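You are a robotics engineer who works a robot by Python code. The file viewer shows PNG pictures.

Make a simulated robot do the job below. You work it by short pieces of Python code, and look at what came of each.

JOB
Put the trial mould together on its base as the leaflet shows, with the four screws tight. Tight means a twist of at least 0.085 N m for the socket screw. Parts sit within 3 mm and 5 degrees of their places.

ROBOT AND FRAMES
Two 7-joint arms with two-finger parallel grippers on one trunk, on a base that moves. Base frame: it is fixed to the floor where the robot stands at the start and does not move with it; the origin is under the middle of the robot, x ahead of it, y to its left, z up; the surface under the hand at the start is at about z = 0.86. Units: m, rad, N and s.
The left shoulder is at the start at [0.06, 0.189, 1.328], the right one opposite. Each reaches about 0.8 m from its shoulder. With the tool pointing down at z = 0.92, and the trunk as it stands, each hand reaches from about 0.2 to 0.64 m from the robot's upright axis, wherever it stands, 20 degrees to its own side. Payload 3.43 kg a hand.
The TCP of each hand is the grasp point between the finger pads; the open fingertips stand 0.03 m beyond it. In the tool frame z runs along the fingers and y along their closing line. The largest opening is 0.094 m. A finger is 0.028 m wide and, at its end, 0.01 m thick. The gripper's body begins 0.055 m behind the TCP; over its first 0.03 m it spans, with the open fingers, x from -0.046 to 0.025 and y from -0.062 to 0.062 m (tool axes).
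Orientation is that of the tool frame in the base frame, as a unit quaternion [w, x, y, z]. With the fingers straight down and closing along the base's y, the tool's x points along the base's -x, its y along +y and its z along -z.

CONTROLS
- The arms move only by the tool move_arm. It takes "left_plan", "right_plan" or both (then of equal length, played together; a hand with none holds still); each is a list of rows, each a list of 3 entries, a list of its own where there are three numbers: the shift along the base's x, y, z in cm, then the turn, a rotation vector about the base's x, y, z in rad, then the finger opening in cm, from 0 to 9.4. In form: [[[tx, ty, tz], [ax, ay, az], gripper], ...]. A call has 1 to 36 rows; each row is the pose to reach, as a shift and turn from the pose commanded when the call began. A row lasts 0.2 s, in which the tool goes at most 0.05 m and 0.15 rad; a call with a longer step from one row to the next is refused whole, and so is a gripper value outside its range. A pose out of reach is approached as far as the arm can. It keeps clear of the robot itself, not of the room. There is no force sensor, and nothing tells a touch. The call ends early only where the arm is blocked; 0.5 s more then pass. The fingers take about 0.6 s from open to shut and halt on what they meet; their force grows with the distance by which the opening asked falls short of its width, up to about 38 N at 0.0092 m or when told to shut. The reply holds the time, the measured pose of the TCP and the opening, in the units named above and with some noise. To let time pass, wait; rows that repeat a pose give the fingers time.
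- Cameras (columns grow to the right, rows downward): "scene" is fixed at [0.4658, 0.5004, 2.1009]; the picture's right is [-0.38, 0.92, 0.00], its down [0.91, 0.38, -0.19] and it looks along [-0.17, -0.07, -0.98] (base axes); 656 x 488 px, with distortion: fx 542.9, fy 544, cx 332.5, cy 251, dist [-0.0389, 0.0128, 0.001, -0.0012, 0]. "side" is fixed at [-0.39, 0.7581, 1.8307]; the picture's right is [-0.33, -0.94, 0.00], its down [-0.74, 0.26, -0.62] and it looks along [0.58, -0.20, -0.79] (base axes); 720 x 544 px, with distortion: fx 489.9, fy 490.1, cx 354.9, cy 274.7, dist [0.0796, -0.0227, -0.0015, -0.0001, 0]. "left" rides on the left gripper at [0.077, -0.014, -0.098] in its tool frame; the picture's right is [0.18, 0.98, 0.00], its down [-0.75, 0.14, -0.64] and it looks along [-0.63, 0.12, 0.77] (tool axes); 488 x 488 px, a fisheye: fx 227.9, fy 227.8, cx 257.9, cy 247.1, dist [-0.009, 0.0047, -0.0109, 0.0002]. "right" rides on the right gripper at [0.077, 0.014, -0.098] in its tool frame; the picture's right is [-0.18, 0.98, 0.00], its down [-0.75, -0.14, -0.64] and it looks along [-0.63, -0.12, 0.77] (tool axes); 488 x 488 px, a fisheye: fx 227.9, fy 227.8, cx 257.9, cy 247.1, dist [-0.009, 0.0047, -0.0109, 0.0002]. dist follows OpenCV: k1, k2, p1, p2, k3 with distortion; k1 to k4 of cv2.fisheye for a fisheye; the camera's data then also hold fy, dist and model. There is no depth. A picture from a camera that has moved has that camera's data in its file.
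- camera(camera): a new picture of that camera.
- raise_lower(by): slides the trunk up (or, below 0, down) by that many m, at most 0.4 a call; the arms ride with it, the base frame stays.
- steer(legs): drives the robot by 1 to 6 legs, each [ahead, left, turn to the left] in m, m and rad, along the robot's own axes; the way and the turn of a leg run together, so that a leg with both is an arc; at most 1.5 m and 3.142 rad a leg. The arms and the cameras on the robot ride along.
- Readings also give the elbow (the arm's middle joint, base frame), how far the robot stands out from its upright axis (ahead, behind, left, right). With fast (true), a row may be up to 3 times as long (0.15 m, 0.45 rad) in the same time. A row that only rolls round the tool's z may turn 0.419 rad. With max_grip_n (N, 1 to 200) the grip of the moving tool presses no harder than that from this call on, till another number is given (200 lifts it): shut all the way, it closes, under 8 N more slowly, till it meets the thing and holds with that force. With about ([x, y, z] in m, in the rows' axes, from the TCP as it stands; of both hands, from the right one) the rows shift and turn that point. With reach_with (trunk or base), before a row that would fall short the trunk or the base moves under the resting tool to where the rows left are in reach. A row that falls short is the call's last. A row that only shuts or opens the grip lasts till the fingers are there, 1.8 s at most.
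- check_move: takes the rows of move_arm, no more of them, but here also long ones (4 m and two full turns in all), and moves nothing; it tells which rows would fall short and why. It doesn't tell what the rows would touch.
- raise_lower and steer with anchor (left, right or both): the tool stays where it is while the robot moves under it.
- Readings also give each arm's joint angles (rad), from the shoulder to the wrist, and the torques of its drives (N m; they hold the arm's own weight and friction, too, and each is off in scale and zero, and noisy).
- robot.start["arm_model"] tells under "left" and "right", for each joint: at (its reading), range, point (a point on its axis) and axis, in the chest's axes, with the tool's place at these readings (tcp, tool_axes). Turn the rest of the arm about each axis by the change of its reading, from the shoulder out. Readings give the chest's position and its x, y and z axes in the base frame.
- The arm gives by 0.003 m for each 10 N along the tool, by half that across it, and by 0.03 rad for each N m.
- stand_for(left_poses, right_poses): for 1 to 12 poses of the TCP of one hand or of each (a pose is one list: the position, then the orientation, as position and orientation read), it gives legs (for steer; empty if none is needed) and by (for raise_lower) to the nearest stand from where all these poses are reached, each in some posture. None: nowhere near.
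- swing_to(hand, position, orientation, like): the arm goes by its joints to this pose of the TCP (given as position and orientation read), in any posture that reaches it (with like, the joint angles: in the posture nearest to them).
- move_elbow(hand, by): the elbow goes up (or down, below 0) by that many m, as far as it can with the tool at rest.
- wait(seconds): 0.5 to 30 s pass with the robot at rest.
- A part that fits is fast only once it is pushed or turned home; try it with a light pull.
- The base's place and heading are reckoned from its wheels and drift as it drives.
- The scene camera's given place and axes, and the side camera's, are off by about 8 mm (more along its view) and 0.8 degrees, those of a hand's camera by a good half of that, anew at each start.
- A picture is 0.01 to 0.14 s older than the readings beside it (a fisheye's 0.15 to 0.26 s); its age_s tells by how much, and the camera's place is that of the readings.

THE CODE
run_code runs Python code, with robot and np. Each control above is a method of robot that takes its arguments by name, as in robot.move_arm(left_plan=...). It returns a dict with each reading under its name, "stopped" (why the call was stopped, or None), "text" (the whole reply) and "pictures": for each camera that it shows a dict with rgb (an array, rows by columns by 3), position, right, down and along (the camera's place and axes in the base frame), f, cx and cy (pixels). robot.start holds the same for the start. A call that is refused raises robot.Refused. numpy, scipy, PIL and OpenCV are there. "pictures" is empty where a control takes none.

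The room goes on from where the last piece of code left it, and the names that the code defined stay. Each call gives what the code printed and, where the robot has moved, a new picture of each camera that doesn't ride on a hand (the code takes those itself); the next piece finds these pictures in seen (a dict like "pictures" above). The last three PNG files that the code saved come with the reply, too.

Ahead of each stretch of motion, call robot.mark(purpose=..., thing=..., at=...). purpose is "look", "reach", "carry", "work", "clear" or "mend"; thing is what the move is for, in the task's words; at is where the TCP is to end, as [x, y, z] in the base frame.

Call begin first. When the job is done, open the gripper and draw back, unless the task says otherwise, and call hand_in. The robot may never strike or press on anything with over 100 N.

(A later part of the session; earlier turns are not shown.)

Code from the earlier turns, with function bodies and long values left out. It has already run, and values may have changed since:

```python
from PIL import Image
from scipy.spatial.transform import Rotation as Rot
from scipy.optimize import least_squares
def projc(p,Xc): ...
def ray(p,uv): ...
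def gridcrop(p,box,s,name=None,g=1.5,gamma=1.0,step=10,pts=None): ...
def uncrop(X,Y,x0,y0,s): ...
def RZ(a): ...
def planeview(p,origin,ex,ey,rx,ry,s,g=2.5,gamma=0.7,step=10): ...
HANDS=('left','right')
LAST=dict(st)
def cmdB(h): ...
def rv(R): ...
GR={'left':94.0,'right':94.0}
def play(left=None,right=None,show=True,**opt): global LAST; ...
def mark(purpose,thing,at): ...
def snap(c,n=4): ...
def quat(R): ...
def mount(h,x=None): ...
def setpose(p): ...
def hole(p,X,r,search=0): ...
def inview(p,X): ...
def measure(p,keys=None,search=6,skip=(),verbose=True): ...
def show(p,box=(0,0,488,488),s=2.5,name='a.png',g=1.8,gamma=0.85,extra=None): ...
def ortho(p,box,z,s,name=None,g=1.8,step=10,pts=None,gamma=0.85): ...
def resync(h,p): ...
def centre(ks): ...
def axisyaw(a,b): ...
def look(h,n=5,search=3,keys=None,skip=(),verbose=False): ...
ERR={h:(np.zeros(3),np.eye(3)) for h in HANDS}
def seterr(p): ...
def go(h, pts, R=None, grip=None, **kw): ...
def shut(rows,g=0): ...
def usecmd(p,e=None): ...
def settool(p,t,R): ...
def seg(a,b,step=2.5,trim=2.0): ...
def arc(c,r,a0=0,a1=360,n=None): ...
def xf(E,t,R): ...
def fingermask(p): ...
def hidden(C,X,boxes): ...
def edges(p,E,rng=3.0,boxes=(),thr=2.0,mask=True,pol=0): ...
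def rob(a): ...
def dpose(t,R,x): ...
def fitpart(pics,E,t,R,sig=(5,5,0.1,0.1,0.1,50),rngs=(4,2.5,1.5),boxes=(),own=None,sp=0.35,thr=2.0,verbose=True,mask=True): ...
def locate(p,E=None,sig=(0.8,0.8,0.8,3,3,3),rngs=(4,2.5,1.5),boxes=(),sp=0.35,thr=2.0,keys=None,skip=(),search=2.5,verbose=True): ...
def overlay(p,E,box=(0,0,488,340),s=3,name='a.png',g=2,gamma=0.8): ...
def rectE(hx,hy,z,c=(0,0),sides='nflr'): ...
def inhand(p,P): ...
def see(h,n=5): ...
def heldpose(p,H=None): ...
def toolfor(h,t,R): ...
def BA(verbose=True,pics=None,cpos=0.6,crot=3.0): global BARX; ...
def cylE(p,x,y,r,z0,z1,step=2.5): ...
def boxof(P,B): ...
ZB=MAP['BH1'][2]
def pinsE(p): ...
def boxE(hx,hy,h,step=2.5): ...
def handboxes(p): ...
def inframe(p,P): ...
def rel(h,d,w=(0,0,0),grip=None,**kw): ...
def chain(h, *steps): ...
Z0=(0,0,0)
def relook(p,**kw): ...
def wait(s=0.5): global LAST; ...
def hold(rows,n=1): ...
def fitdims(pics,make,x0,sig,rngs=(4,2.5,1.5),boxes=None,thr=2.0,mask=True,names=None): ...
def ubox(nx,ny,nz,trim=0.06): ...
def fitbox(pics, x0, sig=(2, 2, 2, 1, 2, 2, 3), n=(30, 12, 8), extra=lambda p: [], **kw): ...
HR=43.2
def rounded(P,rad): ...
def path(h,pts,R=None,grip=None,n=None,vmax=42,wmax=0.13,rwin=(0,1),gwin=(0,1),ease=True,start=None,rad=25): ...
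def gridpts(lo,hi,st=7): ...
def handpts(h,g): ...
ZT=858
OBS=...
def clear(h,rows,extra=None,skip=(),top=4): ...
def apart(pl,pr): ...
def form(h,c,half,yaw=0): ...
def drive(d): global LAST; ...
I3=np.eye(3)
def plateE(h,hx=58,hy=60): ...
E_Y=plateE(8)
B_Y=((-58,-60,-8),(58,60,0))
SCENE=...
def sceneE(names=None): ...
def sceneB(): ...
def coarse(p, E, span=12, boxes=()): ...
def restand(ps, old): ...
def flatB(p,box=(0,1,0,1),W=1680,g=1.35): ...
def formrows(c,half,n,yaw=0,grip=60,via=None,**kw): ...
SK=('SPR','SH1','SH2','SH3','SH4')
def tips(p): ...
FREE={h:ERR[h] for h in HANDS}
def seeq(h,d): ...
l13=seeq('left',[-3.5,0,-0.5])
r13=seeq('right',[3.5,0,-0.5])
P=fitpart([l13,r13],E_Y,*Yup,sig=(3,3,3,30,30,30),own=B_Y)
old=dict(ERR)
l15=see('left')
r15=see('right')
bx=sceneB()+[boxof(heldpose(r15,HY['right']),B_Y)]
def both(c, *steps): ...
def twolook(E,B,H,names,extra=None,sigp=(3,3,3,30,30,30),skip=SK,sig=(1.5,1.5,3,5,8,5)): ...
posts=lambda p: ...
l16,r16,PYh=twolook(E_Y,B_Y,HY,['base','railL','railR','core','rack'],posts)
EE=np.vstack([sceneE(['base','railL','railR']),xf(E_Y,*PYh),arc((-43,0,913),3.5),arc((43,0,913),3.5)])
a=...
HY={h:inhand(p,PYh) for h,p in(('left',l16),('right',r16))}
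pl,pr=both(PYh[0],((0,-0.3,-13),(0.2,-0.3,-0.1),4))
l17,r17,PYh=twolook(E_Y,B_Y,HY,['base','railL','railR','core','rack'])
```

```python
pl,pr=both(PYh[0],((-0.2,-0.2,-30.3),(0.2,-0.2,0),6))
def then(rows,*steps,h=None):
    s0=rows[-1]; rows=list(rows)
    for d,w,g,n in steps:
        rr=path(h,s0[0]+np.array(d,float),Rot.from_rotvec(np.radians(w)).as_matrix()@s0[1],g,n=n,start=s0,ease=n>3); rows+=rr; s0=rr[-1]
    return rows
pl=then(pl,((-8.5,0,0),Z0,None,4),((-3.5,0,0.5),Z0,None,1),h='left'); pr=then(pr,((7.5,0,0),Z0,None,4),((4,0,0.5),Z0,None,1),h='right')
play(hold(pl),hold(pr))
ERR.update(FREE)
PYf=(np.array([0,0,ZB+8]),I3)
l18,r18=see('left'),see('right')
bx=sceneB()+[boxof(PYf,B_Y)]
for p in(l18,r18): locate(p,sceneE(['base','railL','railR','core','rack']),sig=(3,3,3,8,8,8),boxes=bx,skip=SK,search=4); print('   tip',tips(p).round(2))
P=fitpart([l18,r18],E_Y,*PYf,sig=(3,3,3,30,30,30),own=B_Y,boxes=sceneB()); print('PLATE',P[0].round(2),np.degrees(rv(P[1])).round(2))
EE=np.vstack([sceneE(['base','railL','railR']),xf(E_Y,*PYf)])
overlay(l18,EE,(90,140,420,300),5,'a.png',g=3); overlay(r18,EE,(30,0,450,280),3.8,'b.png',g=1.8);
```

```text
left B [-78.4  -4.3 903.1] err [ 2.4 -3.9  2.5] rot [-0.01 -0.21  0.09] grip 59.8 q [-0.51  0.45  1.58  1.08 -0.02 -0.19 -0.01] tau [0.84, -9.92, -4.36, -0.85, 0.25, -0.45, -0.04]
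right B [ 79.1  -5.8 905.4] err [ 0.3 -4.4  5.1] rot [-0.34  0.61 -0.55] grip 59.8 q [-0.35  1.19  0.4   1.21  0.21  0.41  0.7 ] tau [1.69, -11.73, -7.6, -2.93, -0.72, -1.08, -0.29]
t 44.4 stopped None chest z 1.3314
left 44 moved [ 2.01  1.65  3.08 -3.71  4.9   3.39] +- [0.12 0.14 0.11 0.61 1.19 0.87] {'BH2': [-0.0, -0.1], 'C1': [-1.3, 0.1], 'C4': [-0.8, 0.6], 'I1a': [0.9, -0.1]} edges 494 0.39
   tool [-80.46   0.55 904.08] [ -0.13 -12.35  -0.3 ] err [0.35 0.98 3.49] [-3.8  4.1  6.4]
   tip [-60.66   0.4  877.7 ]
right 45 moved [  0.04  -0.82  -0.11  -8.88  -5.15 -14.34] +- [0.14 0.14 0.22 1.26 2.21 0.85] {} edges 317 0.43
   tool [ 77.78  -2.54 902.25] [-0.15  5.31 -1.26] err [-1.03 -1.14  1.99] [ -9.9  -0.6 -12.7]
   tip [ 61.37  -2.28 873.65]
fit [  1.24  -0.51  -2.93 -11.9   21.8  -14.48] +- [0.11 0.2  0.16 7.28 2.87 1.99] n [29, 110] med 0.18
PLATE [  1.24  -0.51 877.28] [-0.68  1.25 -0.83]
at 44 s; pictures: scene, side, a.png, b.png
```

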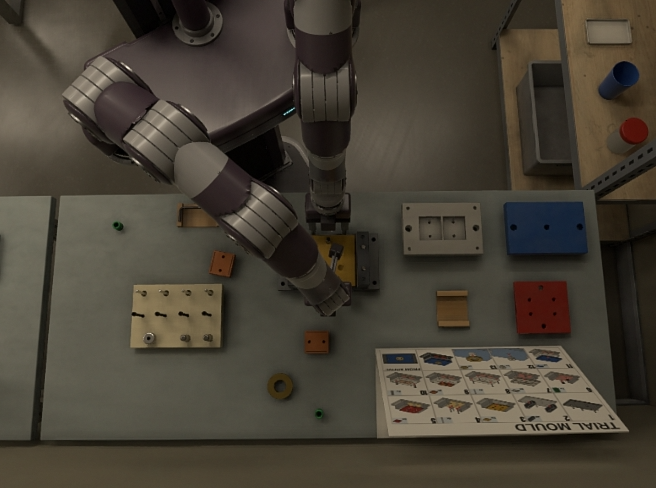

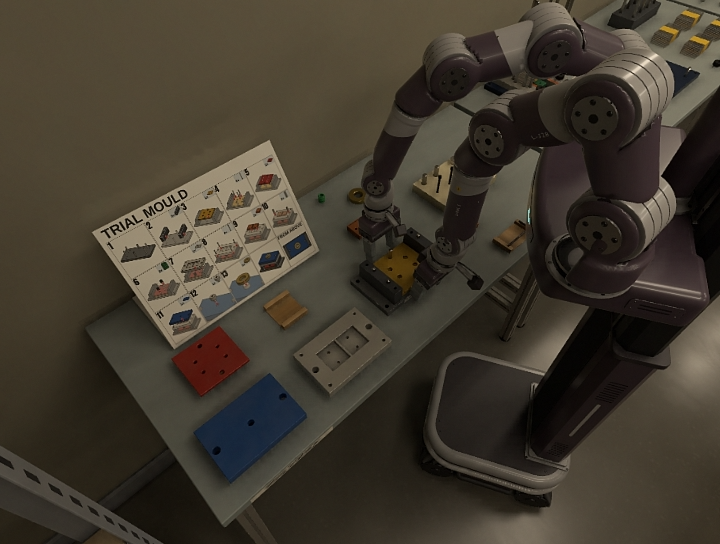

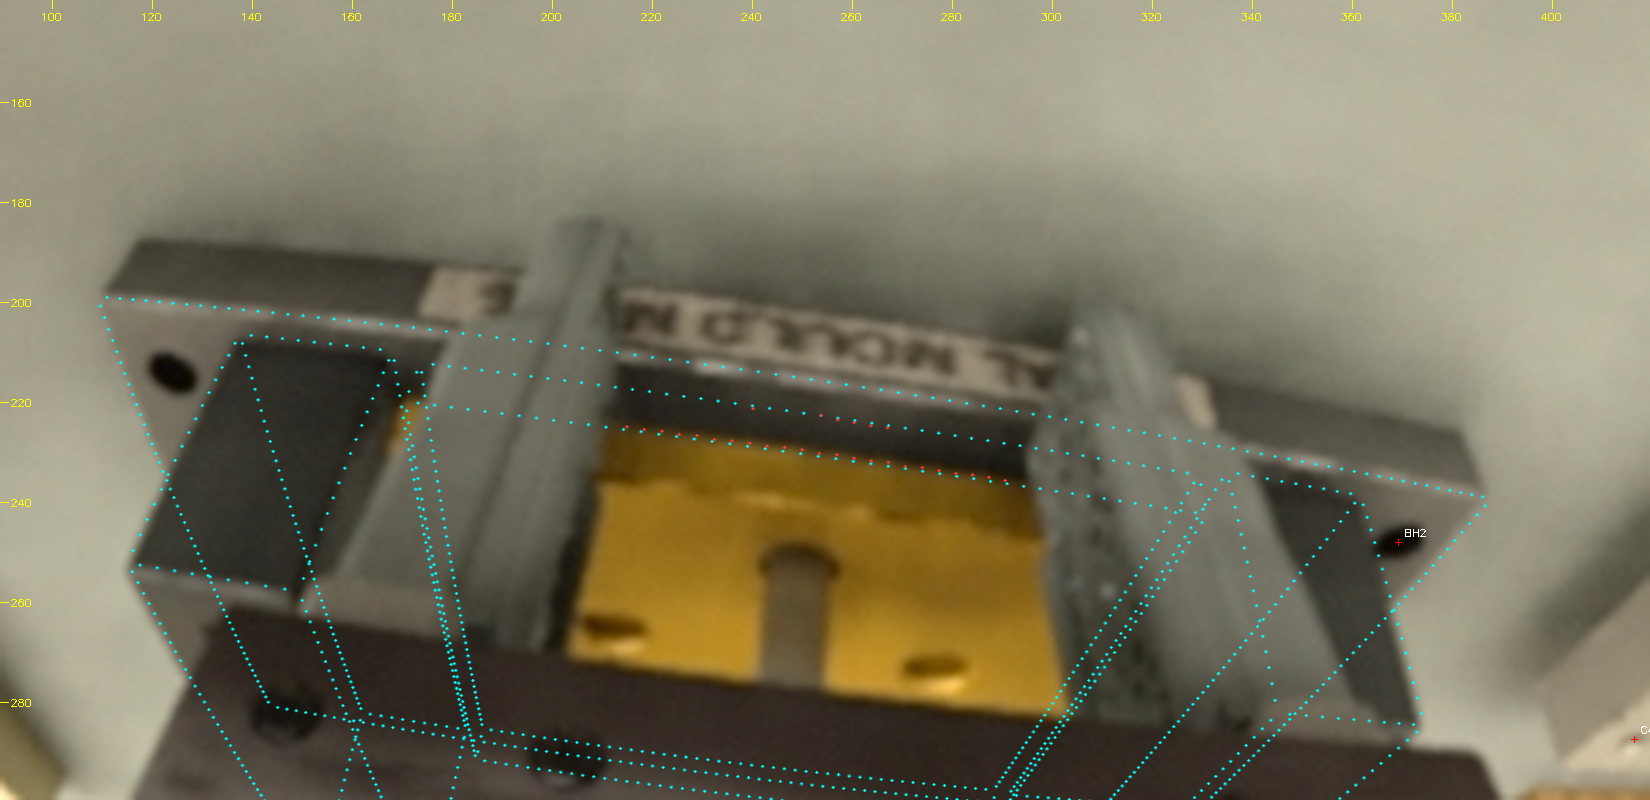

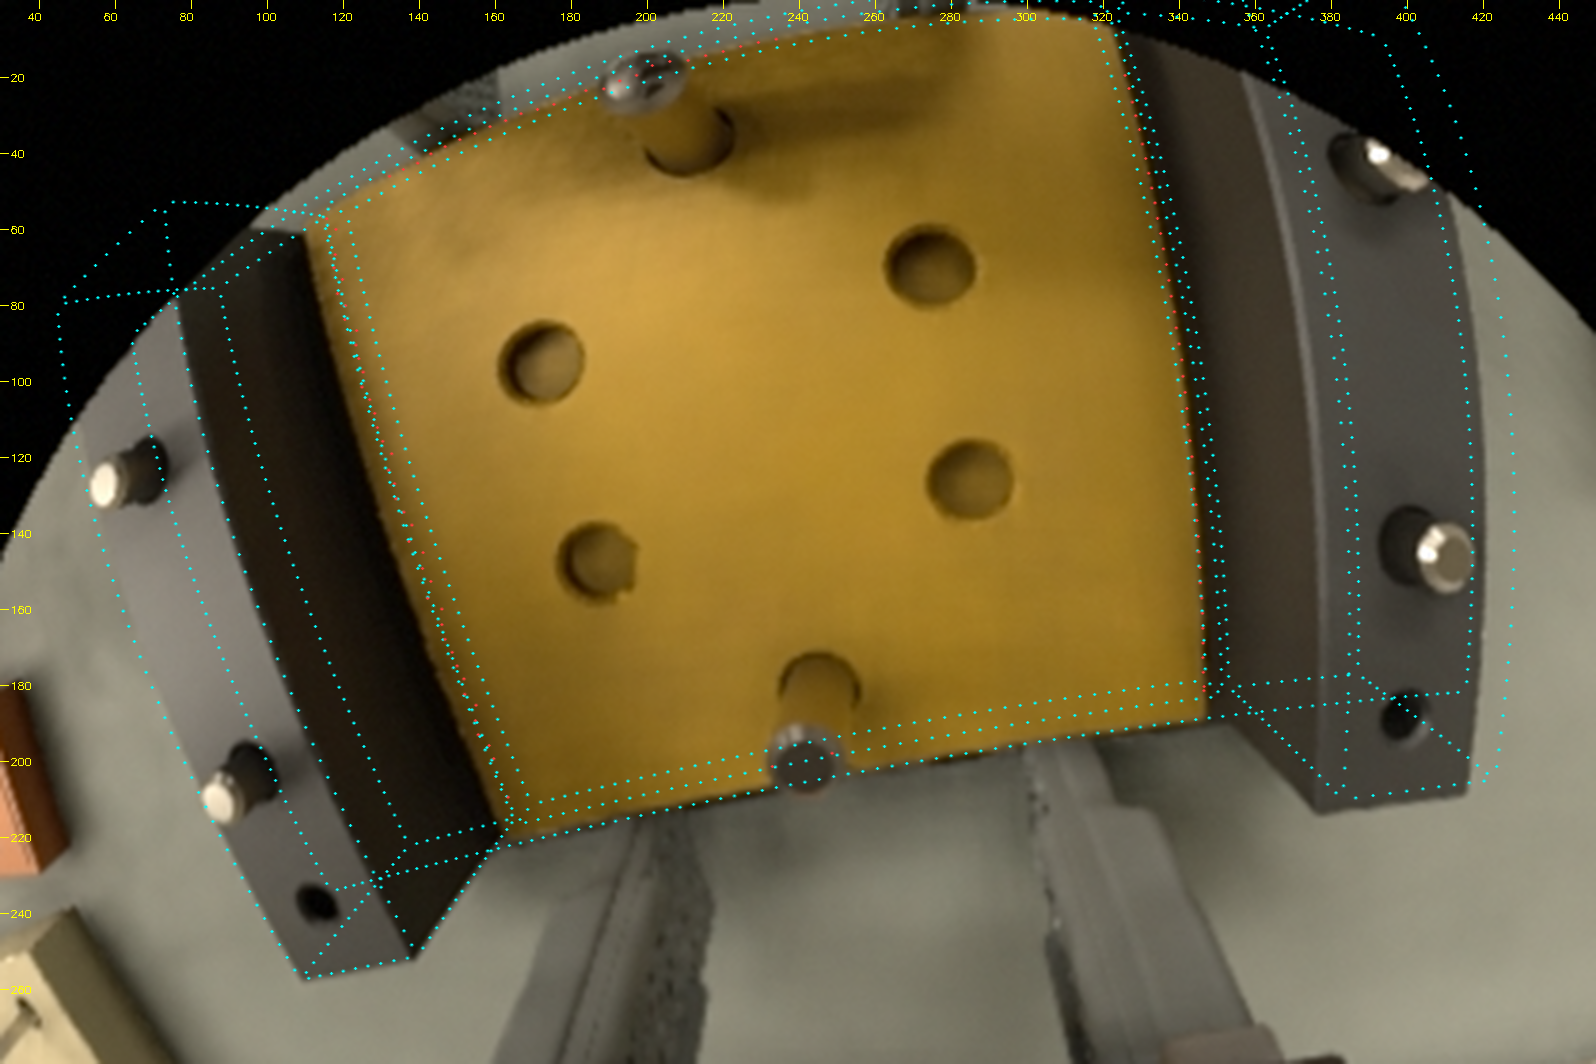

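```python
def onx(p,uv,x):
    C,v=ray(p,uv); return C+v*((x-C[0])/v[:,0])[:,None]
print('near hole',onx(l18,[(249.5,252.5)],-43),'edges',onx(l18,[(250,229.8),(250,239.5)],-58))
def pnp(p,pts,sig=(5,5,5,20,20,20)):
    t,R=p['tool']; X=np.array([a for a,b in pts],float); U=np.array([b for a,b in pts],float); tm,Rm=mount(p['cam'])
    def f(x): tt,RR=dpose(t,R,x); return np.r_[((projc(p,(X-(tt+RR@tm))@(RR@Rm))-U)/0.5).ravel(),x/np.array(sig)]
    s=least_squares(f,np.zeros(6)); settool(p,*dpose(t,R,s.x)); print('pnp',s.x.round(1),(s.fun[:-6]*0.5).round(1))
uc=lambda X,Y:uncrop(X,Y,30,0,3.8)
zr=ZB+HR
pnp(r18,[((47,-77,zr),uc(318,903)),((47,77,zr),uc(1405,720)),((24,77,zr),uc(1410,545)),((24,-77,zr),uc(250,772)),((-24,-77,zr),uc(143,470)),((-24,77,zr),uc(1360,168)),((60,-90,zr),uc(305,980)),((60,90,zr),uc(1470,795)),((60,64,zr),uc(1320,812)),((60,-64,zr),uc(415,957))])
locate(r18,sceneE(['railL','railR']),sig=(1,1,1,8,8,8),boxes=sceneB()+[boxof((PYf[0]+[0,0,6],I3),B_Y)],skip=SK,rngs=(2,1.5)); print('   tip',tips(r18).round(2))
P=fitpart([l18,r18],E_Y,PYf[0]+[0,0,6],I3,sig=(3,3,3,30,30,30),own=B_Y,boxes=sceneB()); print('PLATE',P[0].round(2),np.degrees(rv(P[1])).round(2))
EE=np.vstack([sceneE(['base','railL','railR']),xf(E_Y,*P)])
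overlay(l18,EE,(90,140,420,300),5,'a.png',g=3); overlay(r18,EE,(30,0,450,280),3.8,'b.png',g=1.8)
d4=setpose(snap('side',6)); d4['edgepts']=[]
Image.fromarray(np.hstack([gridcrop(d4,(355,225,435,320),10,None,3,0.8),overlay(d4,EE,(355,225,435,320),10,None,g=3)])).save('c.png')
print(LAST['text'])
```

```text
near hole [[-43.       0.0626 888.4707]] edges [[-58.      -2.2818 879.7254]
 [-58.      -1.7747 888.5653]]
pnp [-2.7  2.8  2.3  0.6  4.7  8.7] [ 0.1  0.2 -0.3 -1.  -0.  -0.8  0.7 -0.5  0.7 -0.3  1.3 -1.  -0.9  0.7 -0.3  0.3 -1.6  1.1  0.7  0.9]
right 45 moved [ 0.05  0.58 -0.12 -5.53  2.74 -2.71] +- [0.1  0.08 0.16 1.86 2.33 1.03] {} edges 178 0.18
   tool [ 75.18   0.82 904.45] [-0.46  5.73 -0.93] err [-3.64  2.22  4.19] [-14.9   6.7  -6.6]
   tip [ 58.56   0.84 875.97]
fit [  0.89   0.58  -1.73 -10.49  45.6   -5.95] +- [0.09 0.14 0.12 4.91 1.99 1.51] n [38, 140] med 0.15
PLATE [  0.89   0.58 884.48] [-0.6   2.61 -0.34]
time_s: 44.4
left_position: [0.2185, 0.3789, 0.9031]
left_orientation: [0.109, -0.196, 0.974, 0.023]
left_gripper_width: 0.0598
left_joint angles: [-0.508, 0.452, 1.578, 1.084, -0.017, -0.194, -0.01]
left_joint torques: [0.84, -9.92, -4.36, -0.85, 0.25, -0.45, -0.04]
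left_elbow: [0.1386, 0.3445, 1.3701]
right_position: [0.3637, 0.44, 0.9054]
right_orientation: [-0.051, -0.193, 0.98, -0.01]
right_gripper_width: 0.0598
right_joint angles: [-0.351, 1.19, 0.401, 1.211, 0.208, 0.412, 0.702]
right_joint torques: [1.69, -11.73, -7.6, -2.93, -0.72, -1.08, -0.29]
right_elbow: [0.3478, 0.327, 1.3533]
left joints allow a turn about the tool's z of: [2.967, -2.967]
right joints allow a turn about the tool's z of: [2.269, -3.665]
trunk travel left (down, up): [-0.9, 0.09]
robot x, y, heading: [0.0746, 0.1032, 0.937]
stands out: [0.507, 0.252, 0.279, 0.272]
chest position: [0.0733, 0.103, 1.3314]
chest axes: [[0.5964, 0.8027, 0.0], [-0.8027, 0.5964, -0.0007], [-0.0006, 0.0004, 1.0]]
at 44 s; pictures: a.png, b.png, c.png
```

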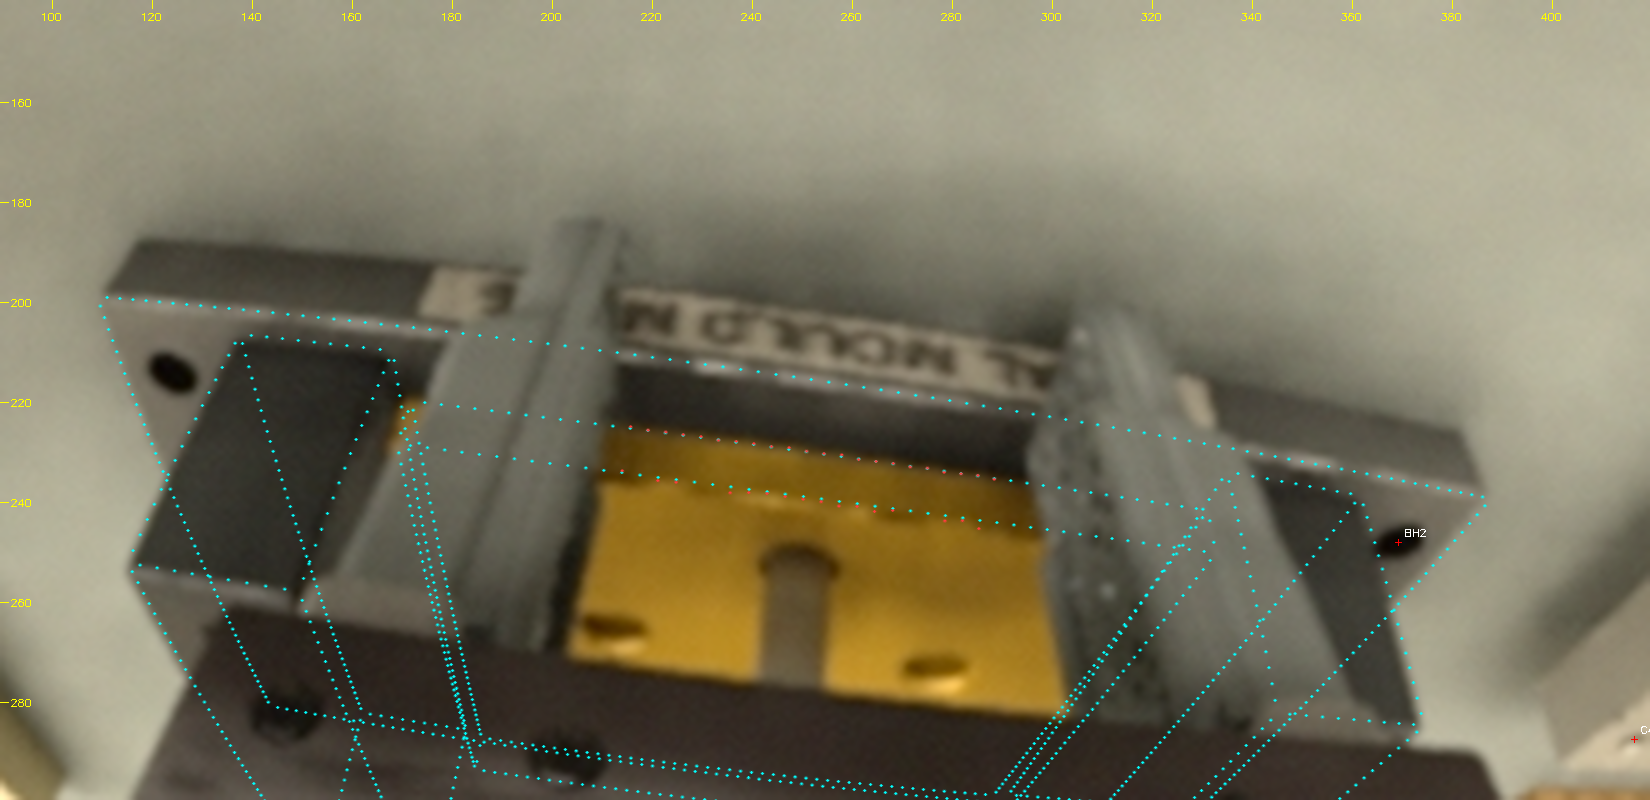

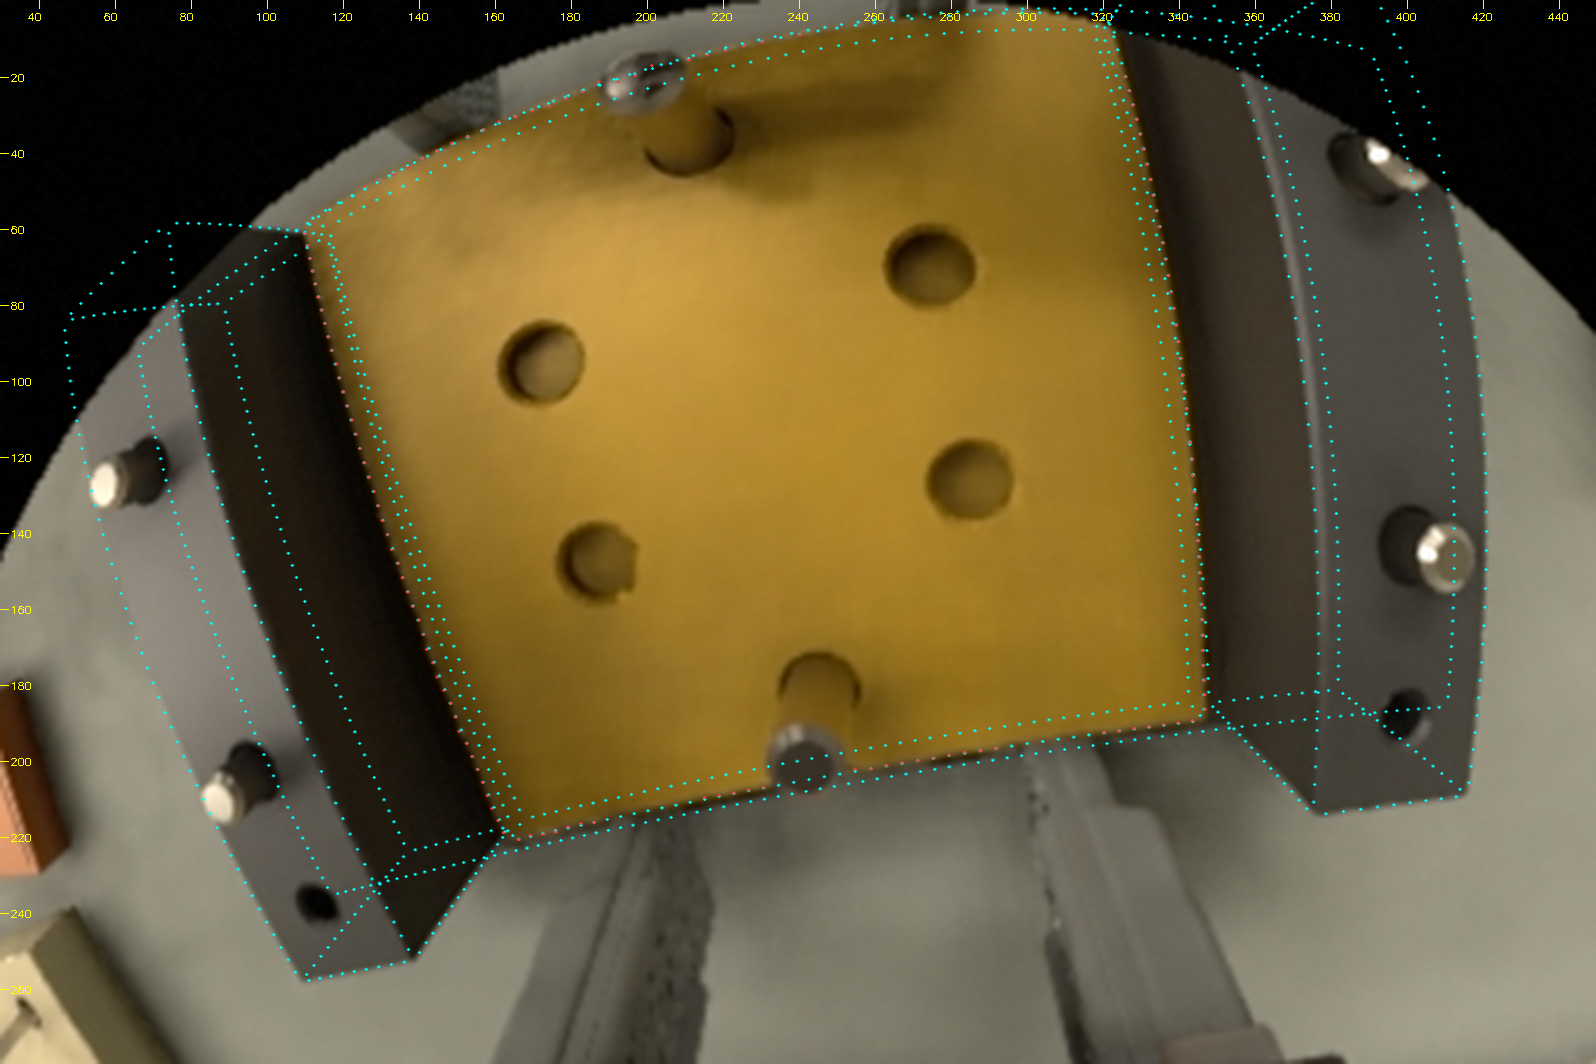

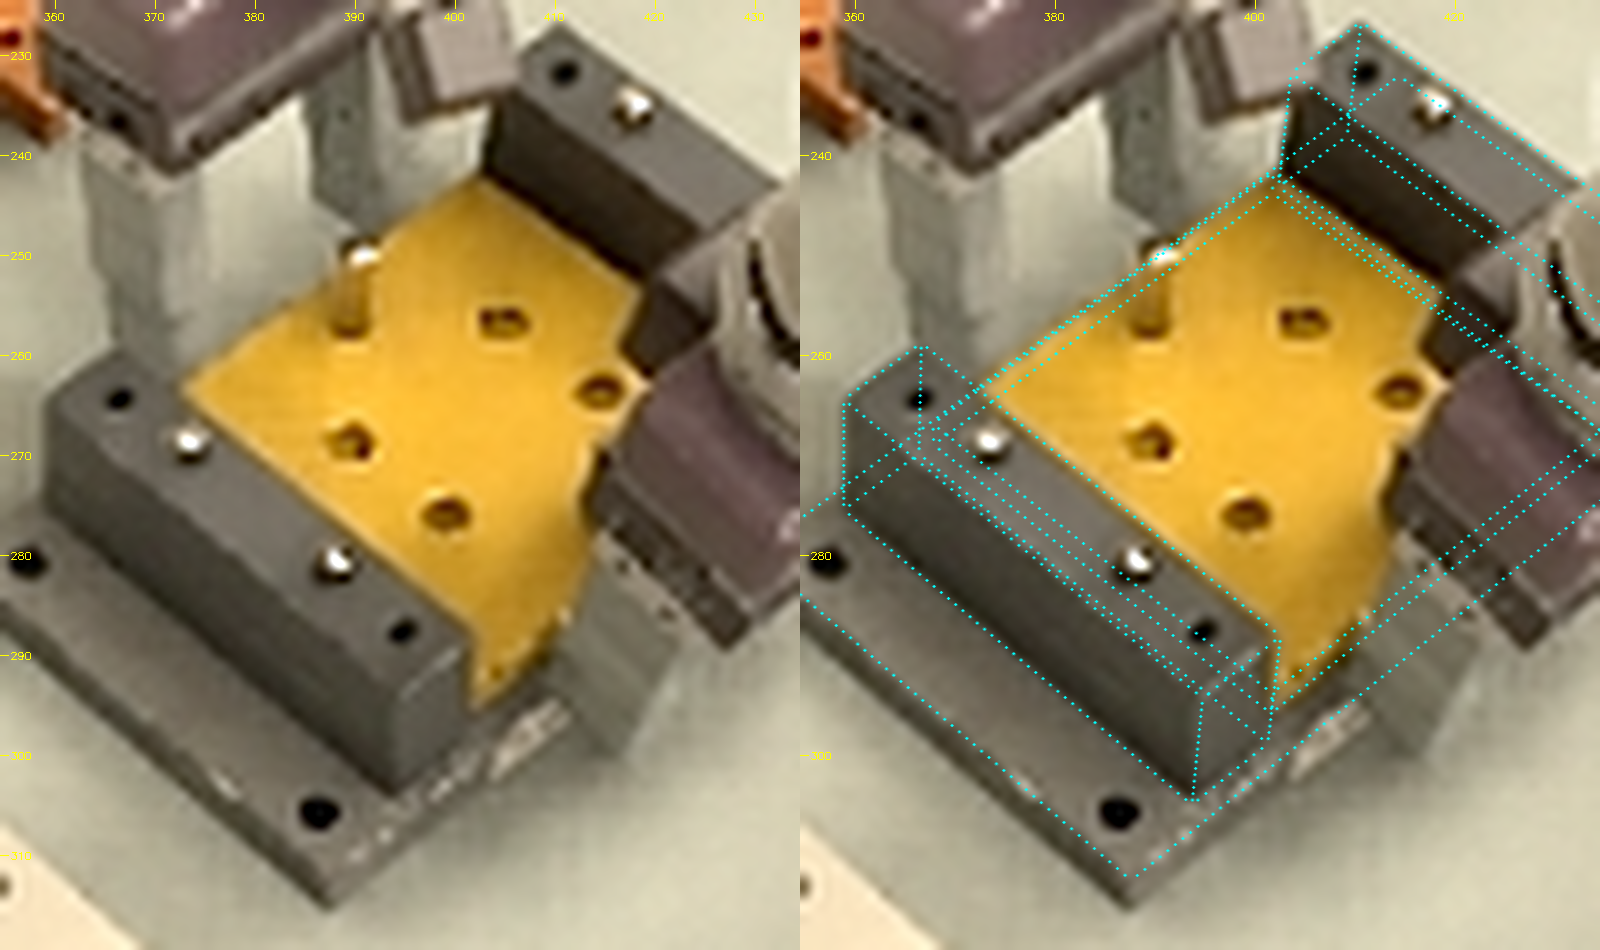

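```python
mark('mend','the yellow plate',(-68,0,912))
pl=hold(rel('left',[(-1,0,22),(12,0,2)],n=6,rad=10)); pr=hold(rel('right',[(0,0,28)],n=6))
play(pl,pr)
ERR.update(FREE); ERR['right']=(np.array([-2,1.5,2.]),ERR['right'][1]); ERR['left']=(np.array([-1,1,1.]),ERR['left'][1])
l19,r19=see('left'),see('right')
bx=sceneB()+[boxof(P,B_Y)]
for p in(l19,r19): locate(p,sceneE(['base','railL','railR','core','rack']),sig=(3,3,3,8,8,8),boxes=bx,skip=SK,search=4,rngs=(6,3,1.5)); print('   tip',tips(p).round(2))
P2=fitpart([l19,r19],E_Y,*PYf,sig=(3,3,3,30,30,30),own=B_Y,boxes=sceneB()); print('PLATE',P2[0].round(2),np.degrees(rv(P2[1])).round(2))
EE=np.vstack([sceneE(['base','railL','railR']),xf(E_Y,*PYf)])
overlay(l19,EE,(90,120,420,300),5,'a.png',g=3); overlay(r19,EE,(30,0,450,280),3.8,'b.png',g=1.8);
```

```text
left B [-68.5  -4.8 926.1] err [ 1.3 -4.4  1.5] rot [ 0.06  0.02 -0.04] grip 59.8 q [-0.51  0.36  1.55  1.15 -0.   -0.14 -0.02] tau [0.63, -10.83, -4.8, -0.85, -0.07, -0.53, 0.16]
right B [ 81.   -7.5 930.2] err [ 2.2 -6.1  1.9] rot [ 0.2   0.37 -0.35] grip 60.1 q [-0.35  1.1   0.42  1.28  0.21  0.4   0.69] tau [-0.41, -13.93, -8.56, -2.65, -0.14, 0.03, -0.03]
t 45.9 stopped None chest z 1.3317
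left 47 moved [-0.31 -0.56 -0.12  1.44  5.87 -0.05] +- [0.09 0.13 0.09 0.55 1.07 0.58] {'BH2': [0.1, -0.4], 'C1': [-0.6, 0.2], 'C4': [-0.5, 0.1], 'I1a': [0.3, -0.2], 'I1b': [0.3, -0.1]} edges 594 0.33
   tool [-71.12   0.01 925.47] [  0.14 -12.29  -0.53] err [-1.31  0.44  0.88] [1.3 5.1 2.9]
   tip [-51.35  -0.07 899.08]
right 48 moved [ 2.38 -0.72 -2.35  1.24 -0.37 -6.22] +- [0.11 0.06 0.13 0.77 1.36 0.46] {'I1b': [-0.1, -0.1]} edges 524 0.25
   tool [ 79.2   -0.62 927.91] [ 0.4   5.59 -0.77] err [ 0.38  0.78 -0.35] [ 0.2  4.1 -4.5]
   tip [ 62.65  -0.21 899.39]
fit [ -1.49   0.21   4.98  -5.45 -58.24  -7.71] +- [0.09 0.16 0.19 4.45 3.35 1.96] n [54, 146] med 0.31
PLATE [ -1.49   0.21 885.18] [-0.31 -3.34 -0.44]
at 46 s; pictures: scene, side, a.png, b.png
```

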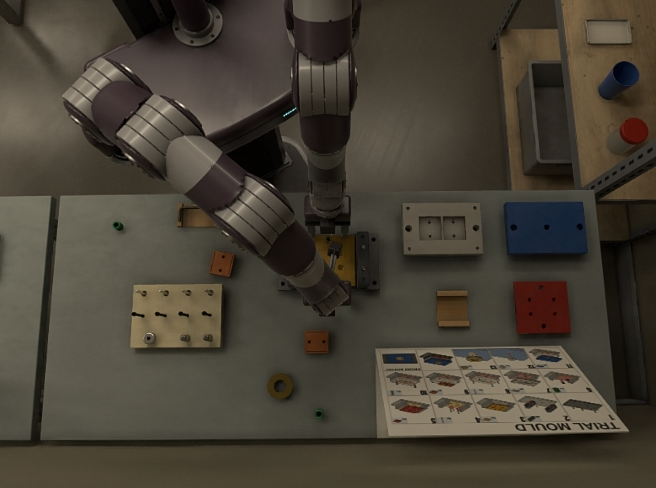

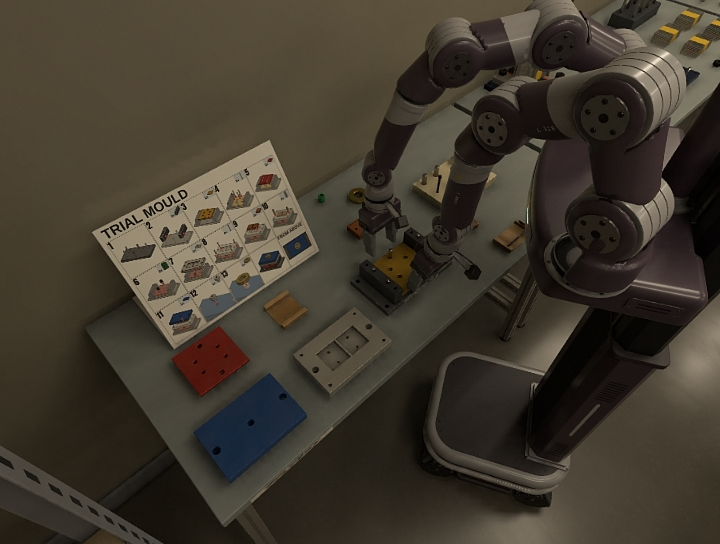

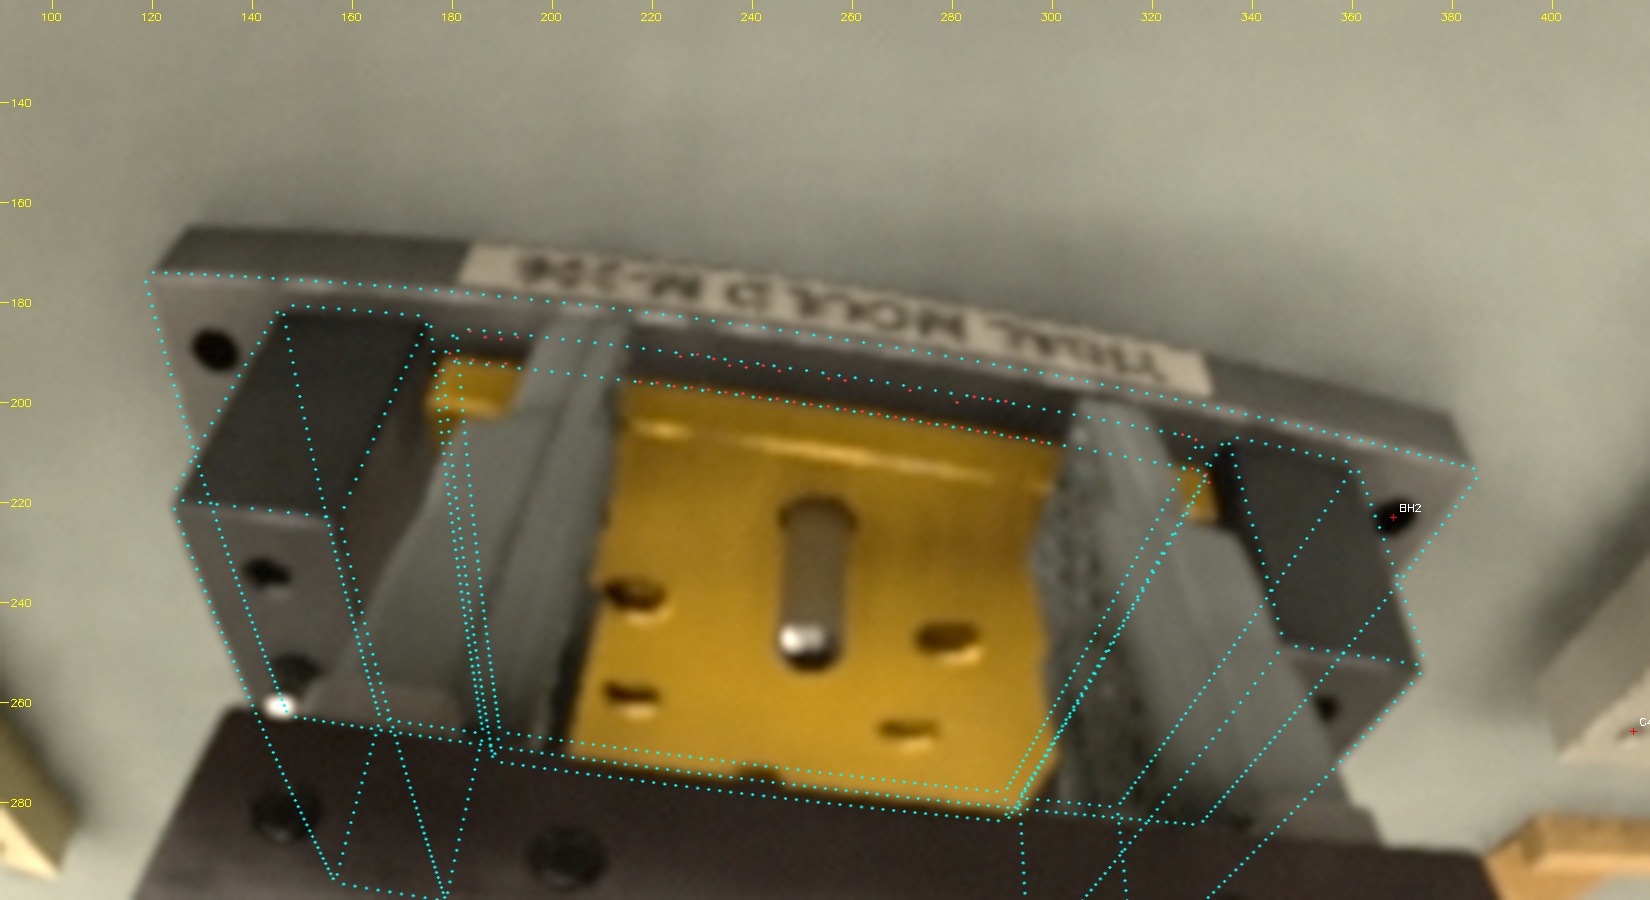

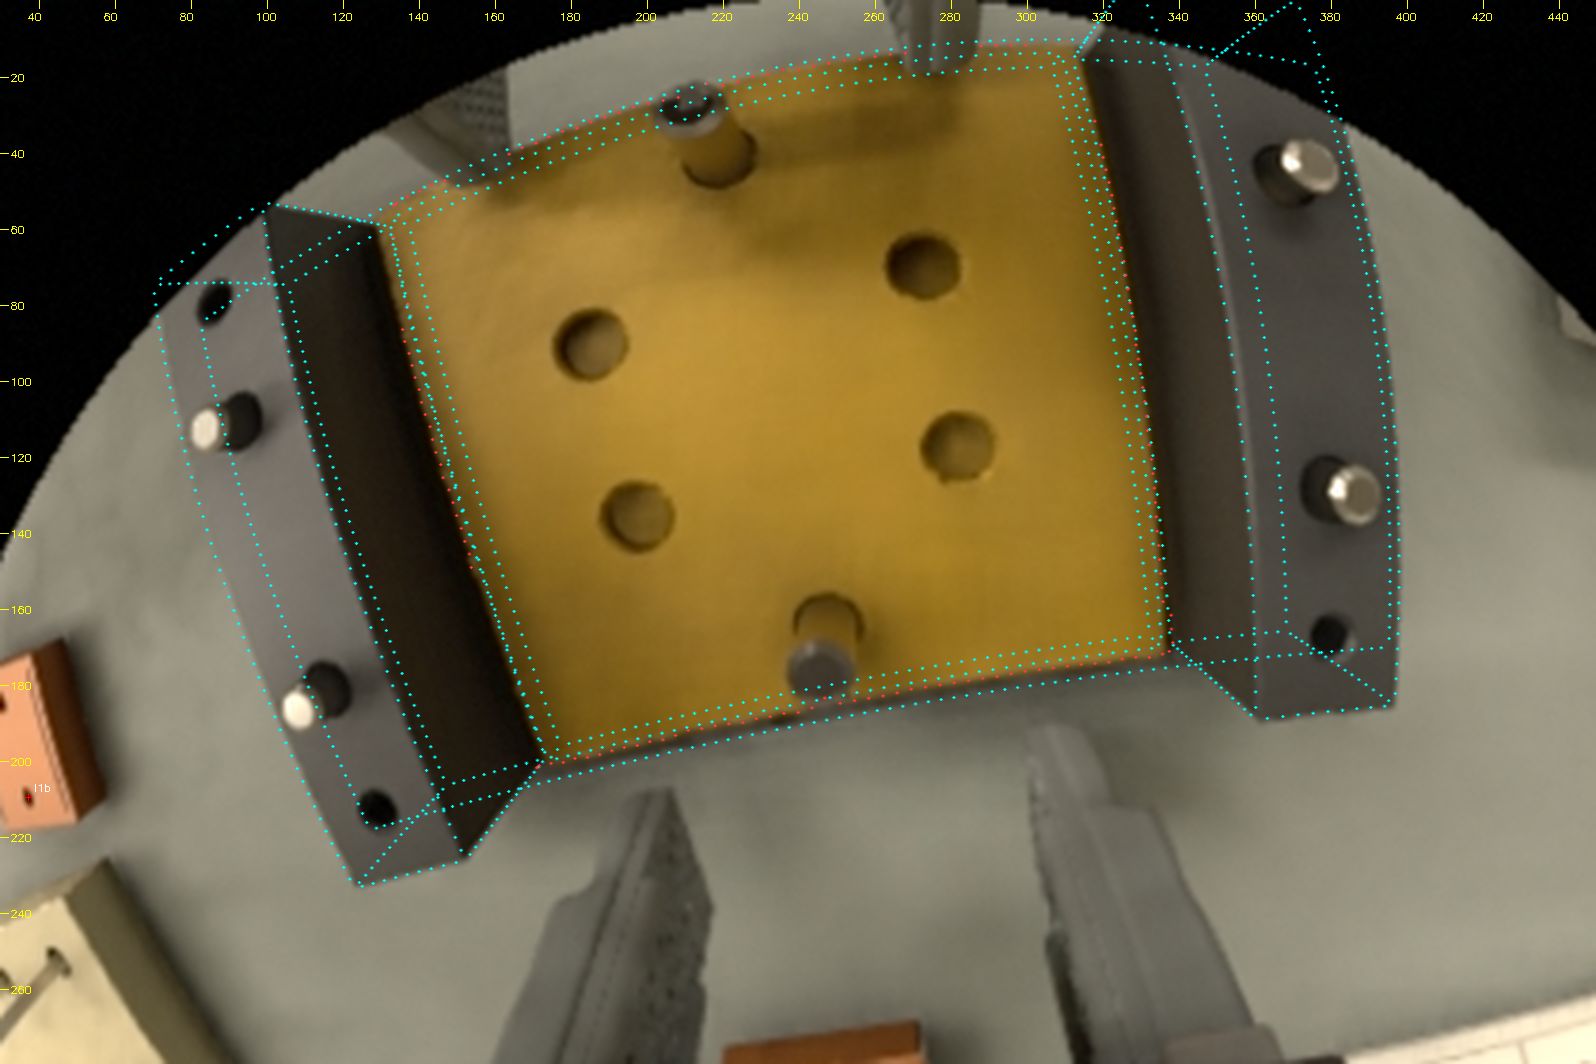

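```python
P2=fitpart([l19,r19],E_Y,*P,sig=(3,3,3,30,30,30),own=B_Y,boxes=sceneB(),rngs=(2.5,1.5)); print('PLATE',P2[0].round(2),np.degrees(rv(P2[1])).round(2))
def cbs(p,P):
    q=inframe(p,P); return [hole(q,(x,y,0),5.8,1.5)['X'][:2].round(1).tolist() for x in(-16,16) for y in(-27.5,27.5)]
t0=np.array(LAST['left_joint torques'])
play(left=hold(rel('left',[(1.5,0,-17.5)],n=6)))
print(np.array(LAST['left_joint torques'])-t0)
l20,r20=see('left'),see('right')
locate(l20,sceneE(['base','railL','railR','core','rack']),sig=(3,3,5,8,8,8),boxes=bx,skip=SK,search=4,rngs=(8,4,1.5)); print('   tip',tips(l20).round(2))
for P0 in(P2,PYf):
    P3=fitpart([l20,r20],E_Y,*P0,sig=(3,3,3,30,30,30),own=B_Y,boxes=sceneB(),rngs=(2.5,1.5)); print('PLATE',P3[0].round(2),np.degrees(rv(P3[1])).round(2))
overlay(l20,EE,(90,140,420,300),5,'a.png',g=3); overlay(r20,EE,(30,0,450,280),3.8,'b.png',g=1.8);
```

```text
fit [ 0.03 -0.15  0.01  9.63  3.79  0.68] +- [0.07 0.1  0.12 3.81 1.98 1.35] n [54, 171] med 0.14
PLATE [  0.92   0.42 884.49] [-0.05  2.83 -0.29]
left B [-66.8  -5.3 913.3] err [ 1.5 -4.9  6.2] rot [-0.01 -0.33 -0.14] grip 59.4 q [-0.51  0.43  1.55  1.1  -0.02 -0.16 -0.  ] tau [0.31, -6.31, -2.95, -0.45, 0.03, -0.13, 0.06]
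t 47.4 stopped None chest z 1.3313
[-0.32  4.52  1.85  0.4   0.1   0.4  -0.1 ]
left 49 moved [-0.55 -0.33  6.66 -3.46 -4.88 -1.18] +- [0.1  0.12 0.1  0.67 1.22 0.96] {'BH2': [-0.5, 0.4]} edges 566 0.33
   tool [-70.18  -0.32 914.63] [ -0.06 -12.57  -0.58] err [-1.87  0.11  7.54] [-2.2  0.2  1.7]
   tip [-50.27  -0.52 888.33]
fit [ 1.27 -0.56 -2.7   6.33 26.91  7.04] +- [0.08 0.15 0.16 5.15 2.73 1.84] n [25, 147] med 0.26
PLATE [  2.19  -0.13 881.79] [0.3  4.37 0.12]
fit [ 1.36  0.89 -1.43 -3.48 -2.39 -5.6 ] +- [0.07 0.1  0.13 3.72 2.21 1.4 ] n [56, 179] med 0.15
PLATE [  1.36   0.89 878.78] [-0.2  -0.14 -0.32]
at 47 s; pictures: scene, side, a.png, b.png
```

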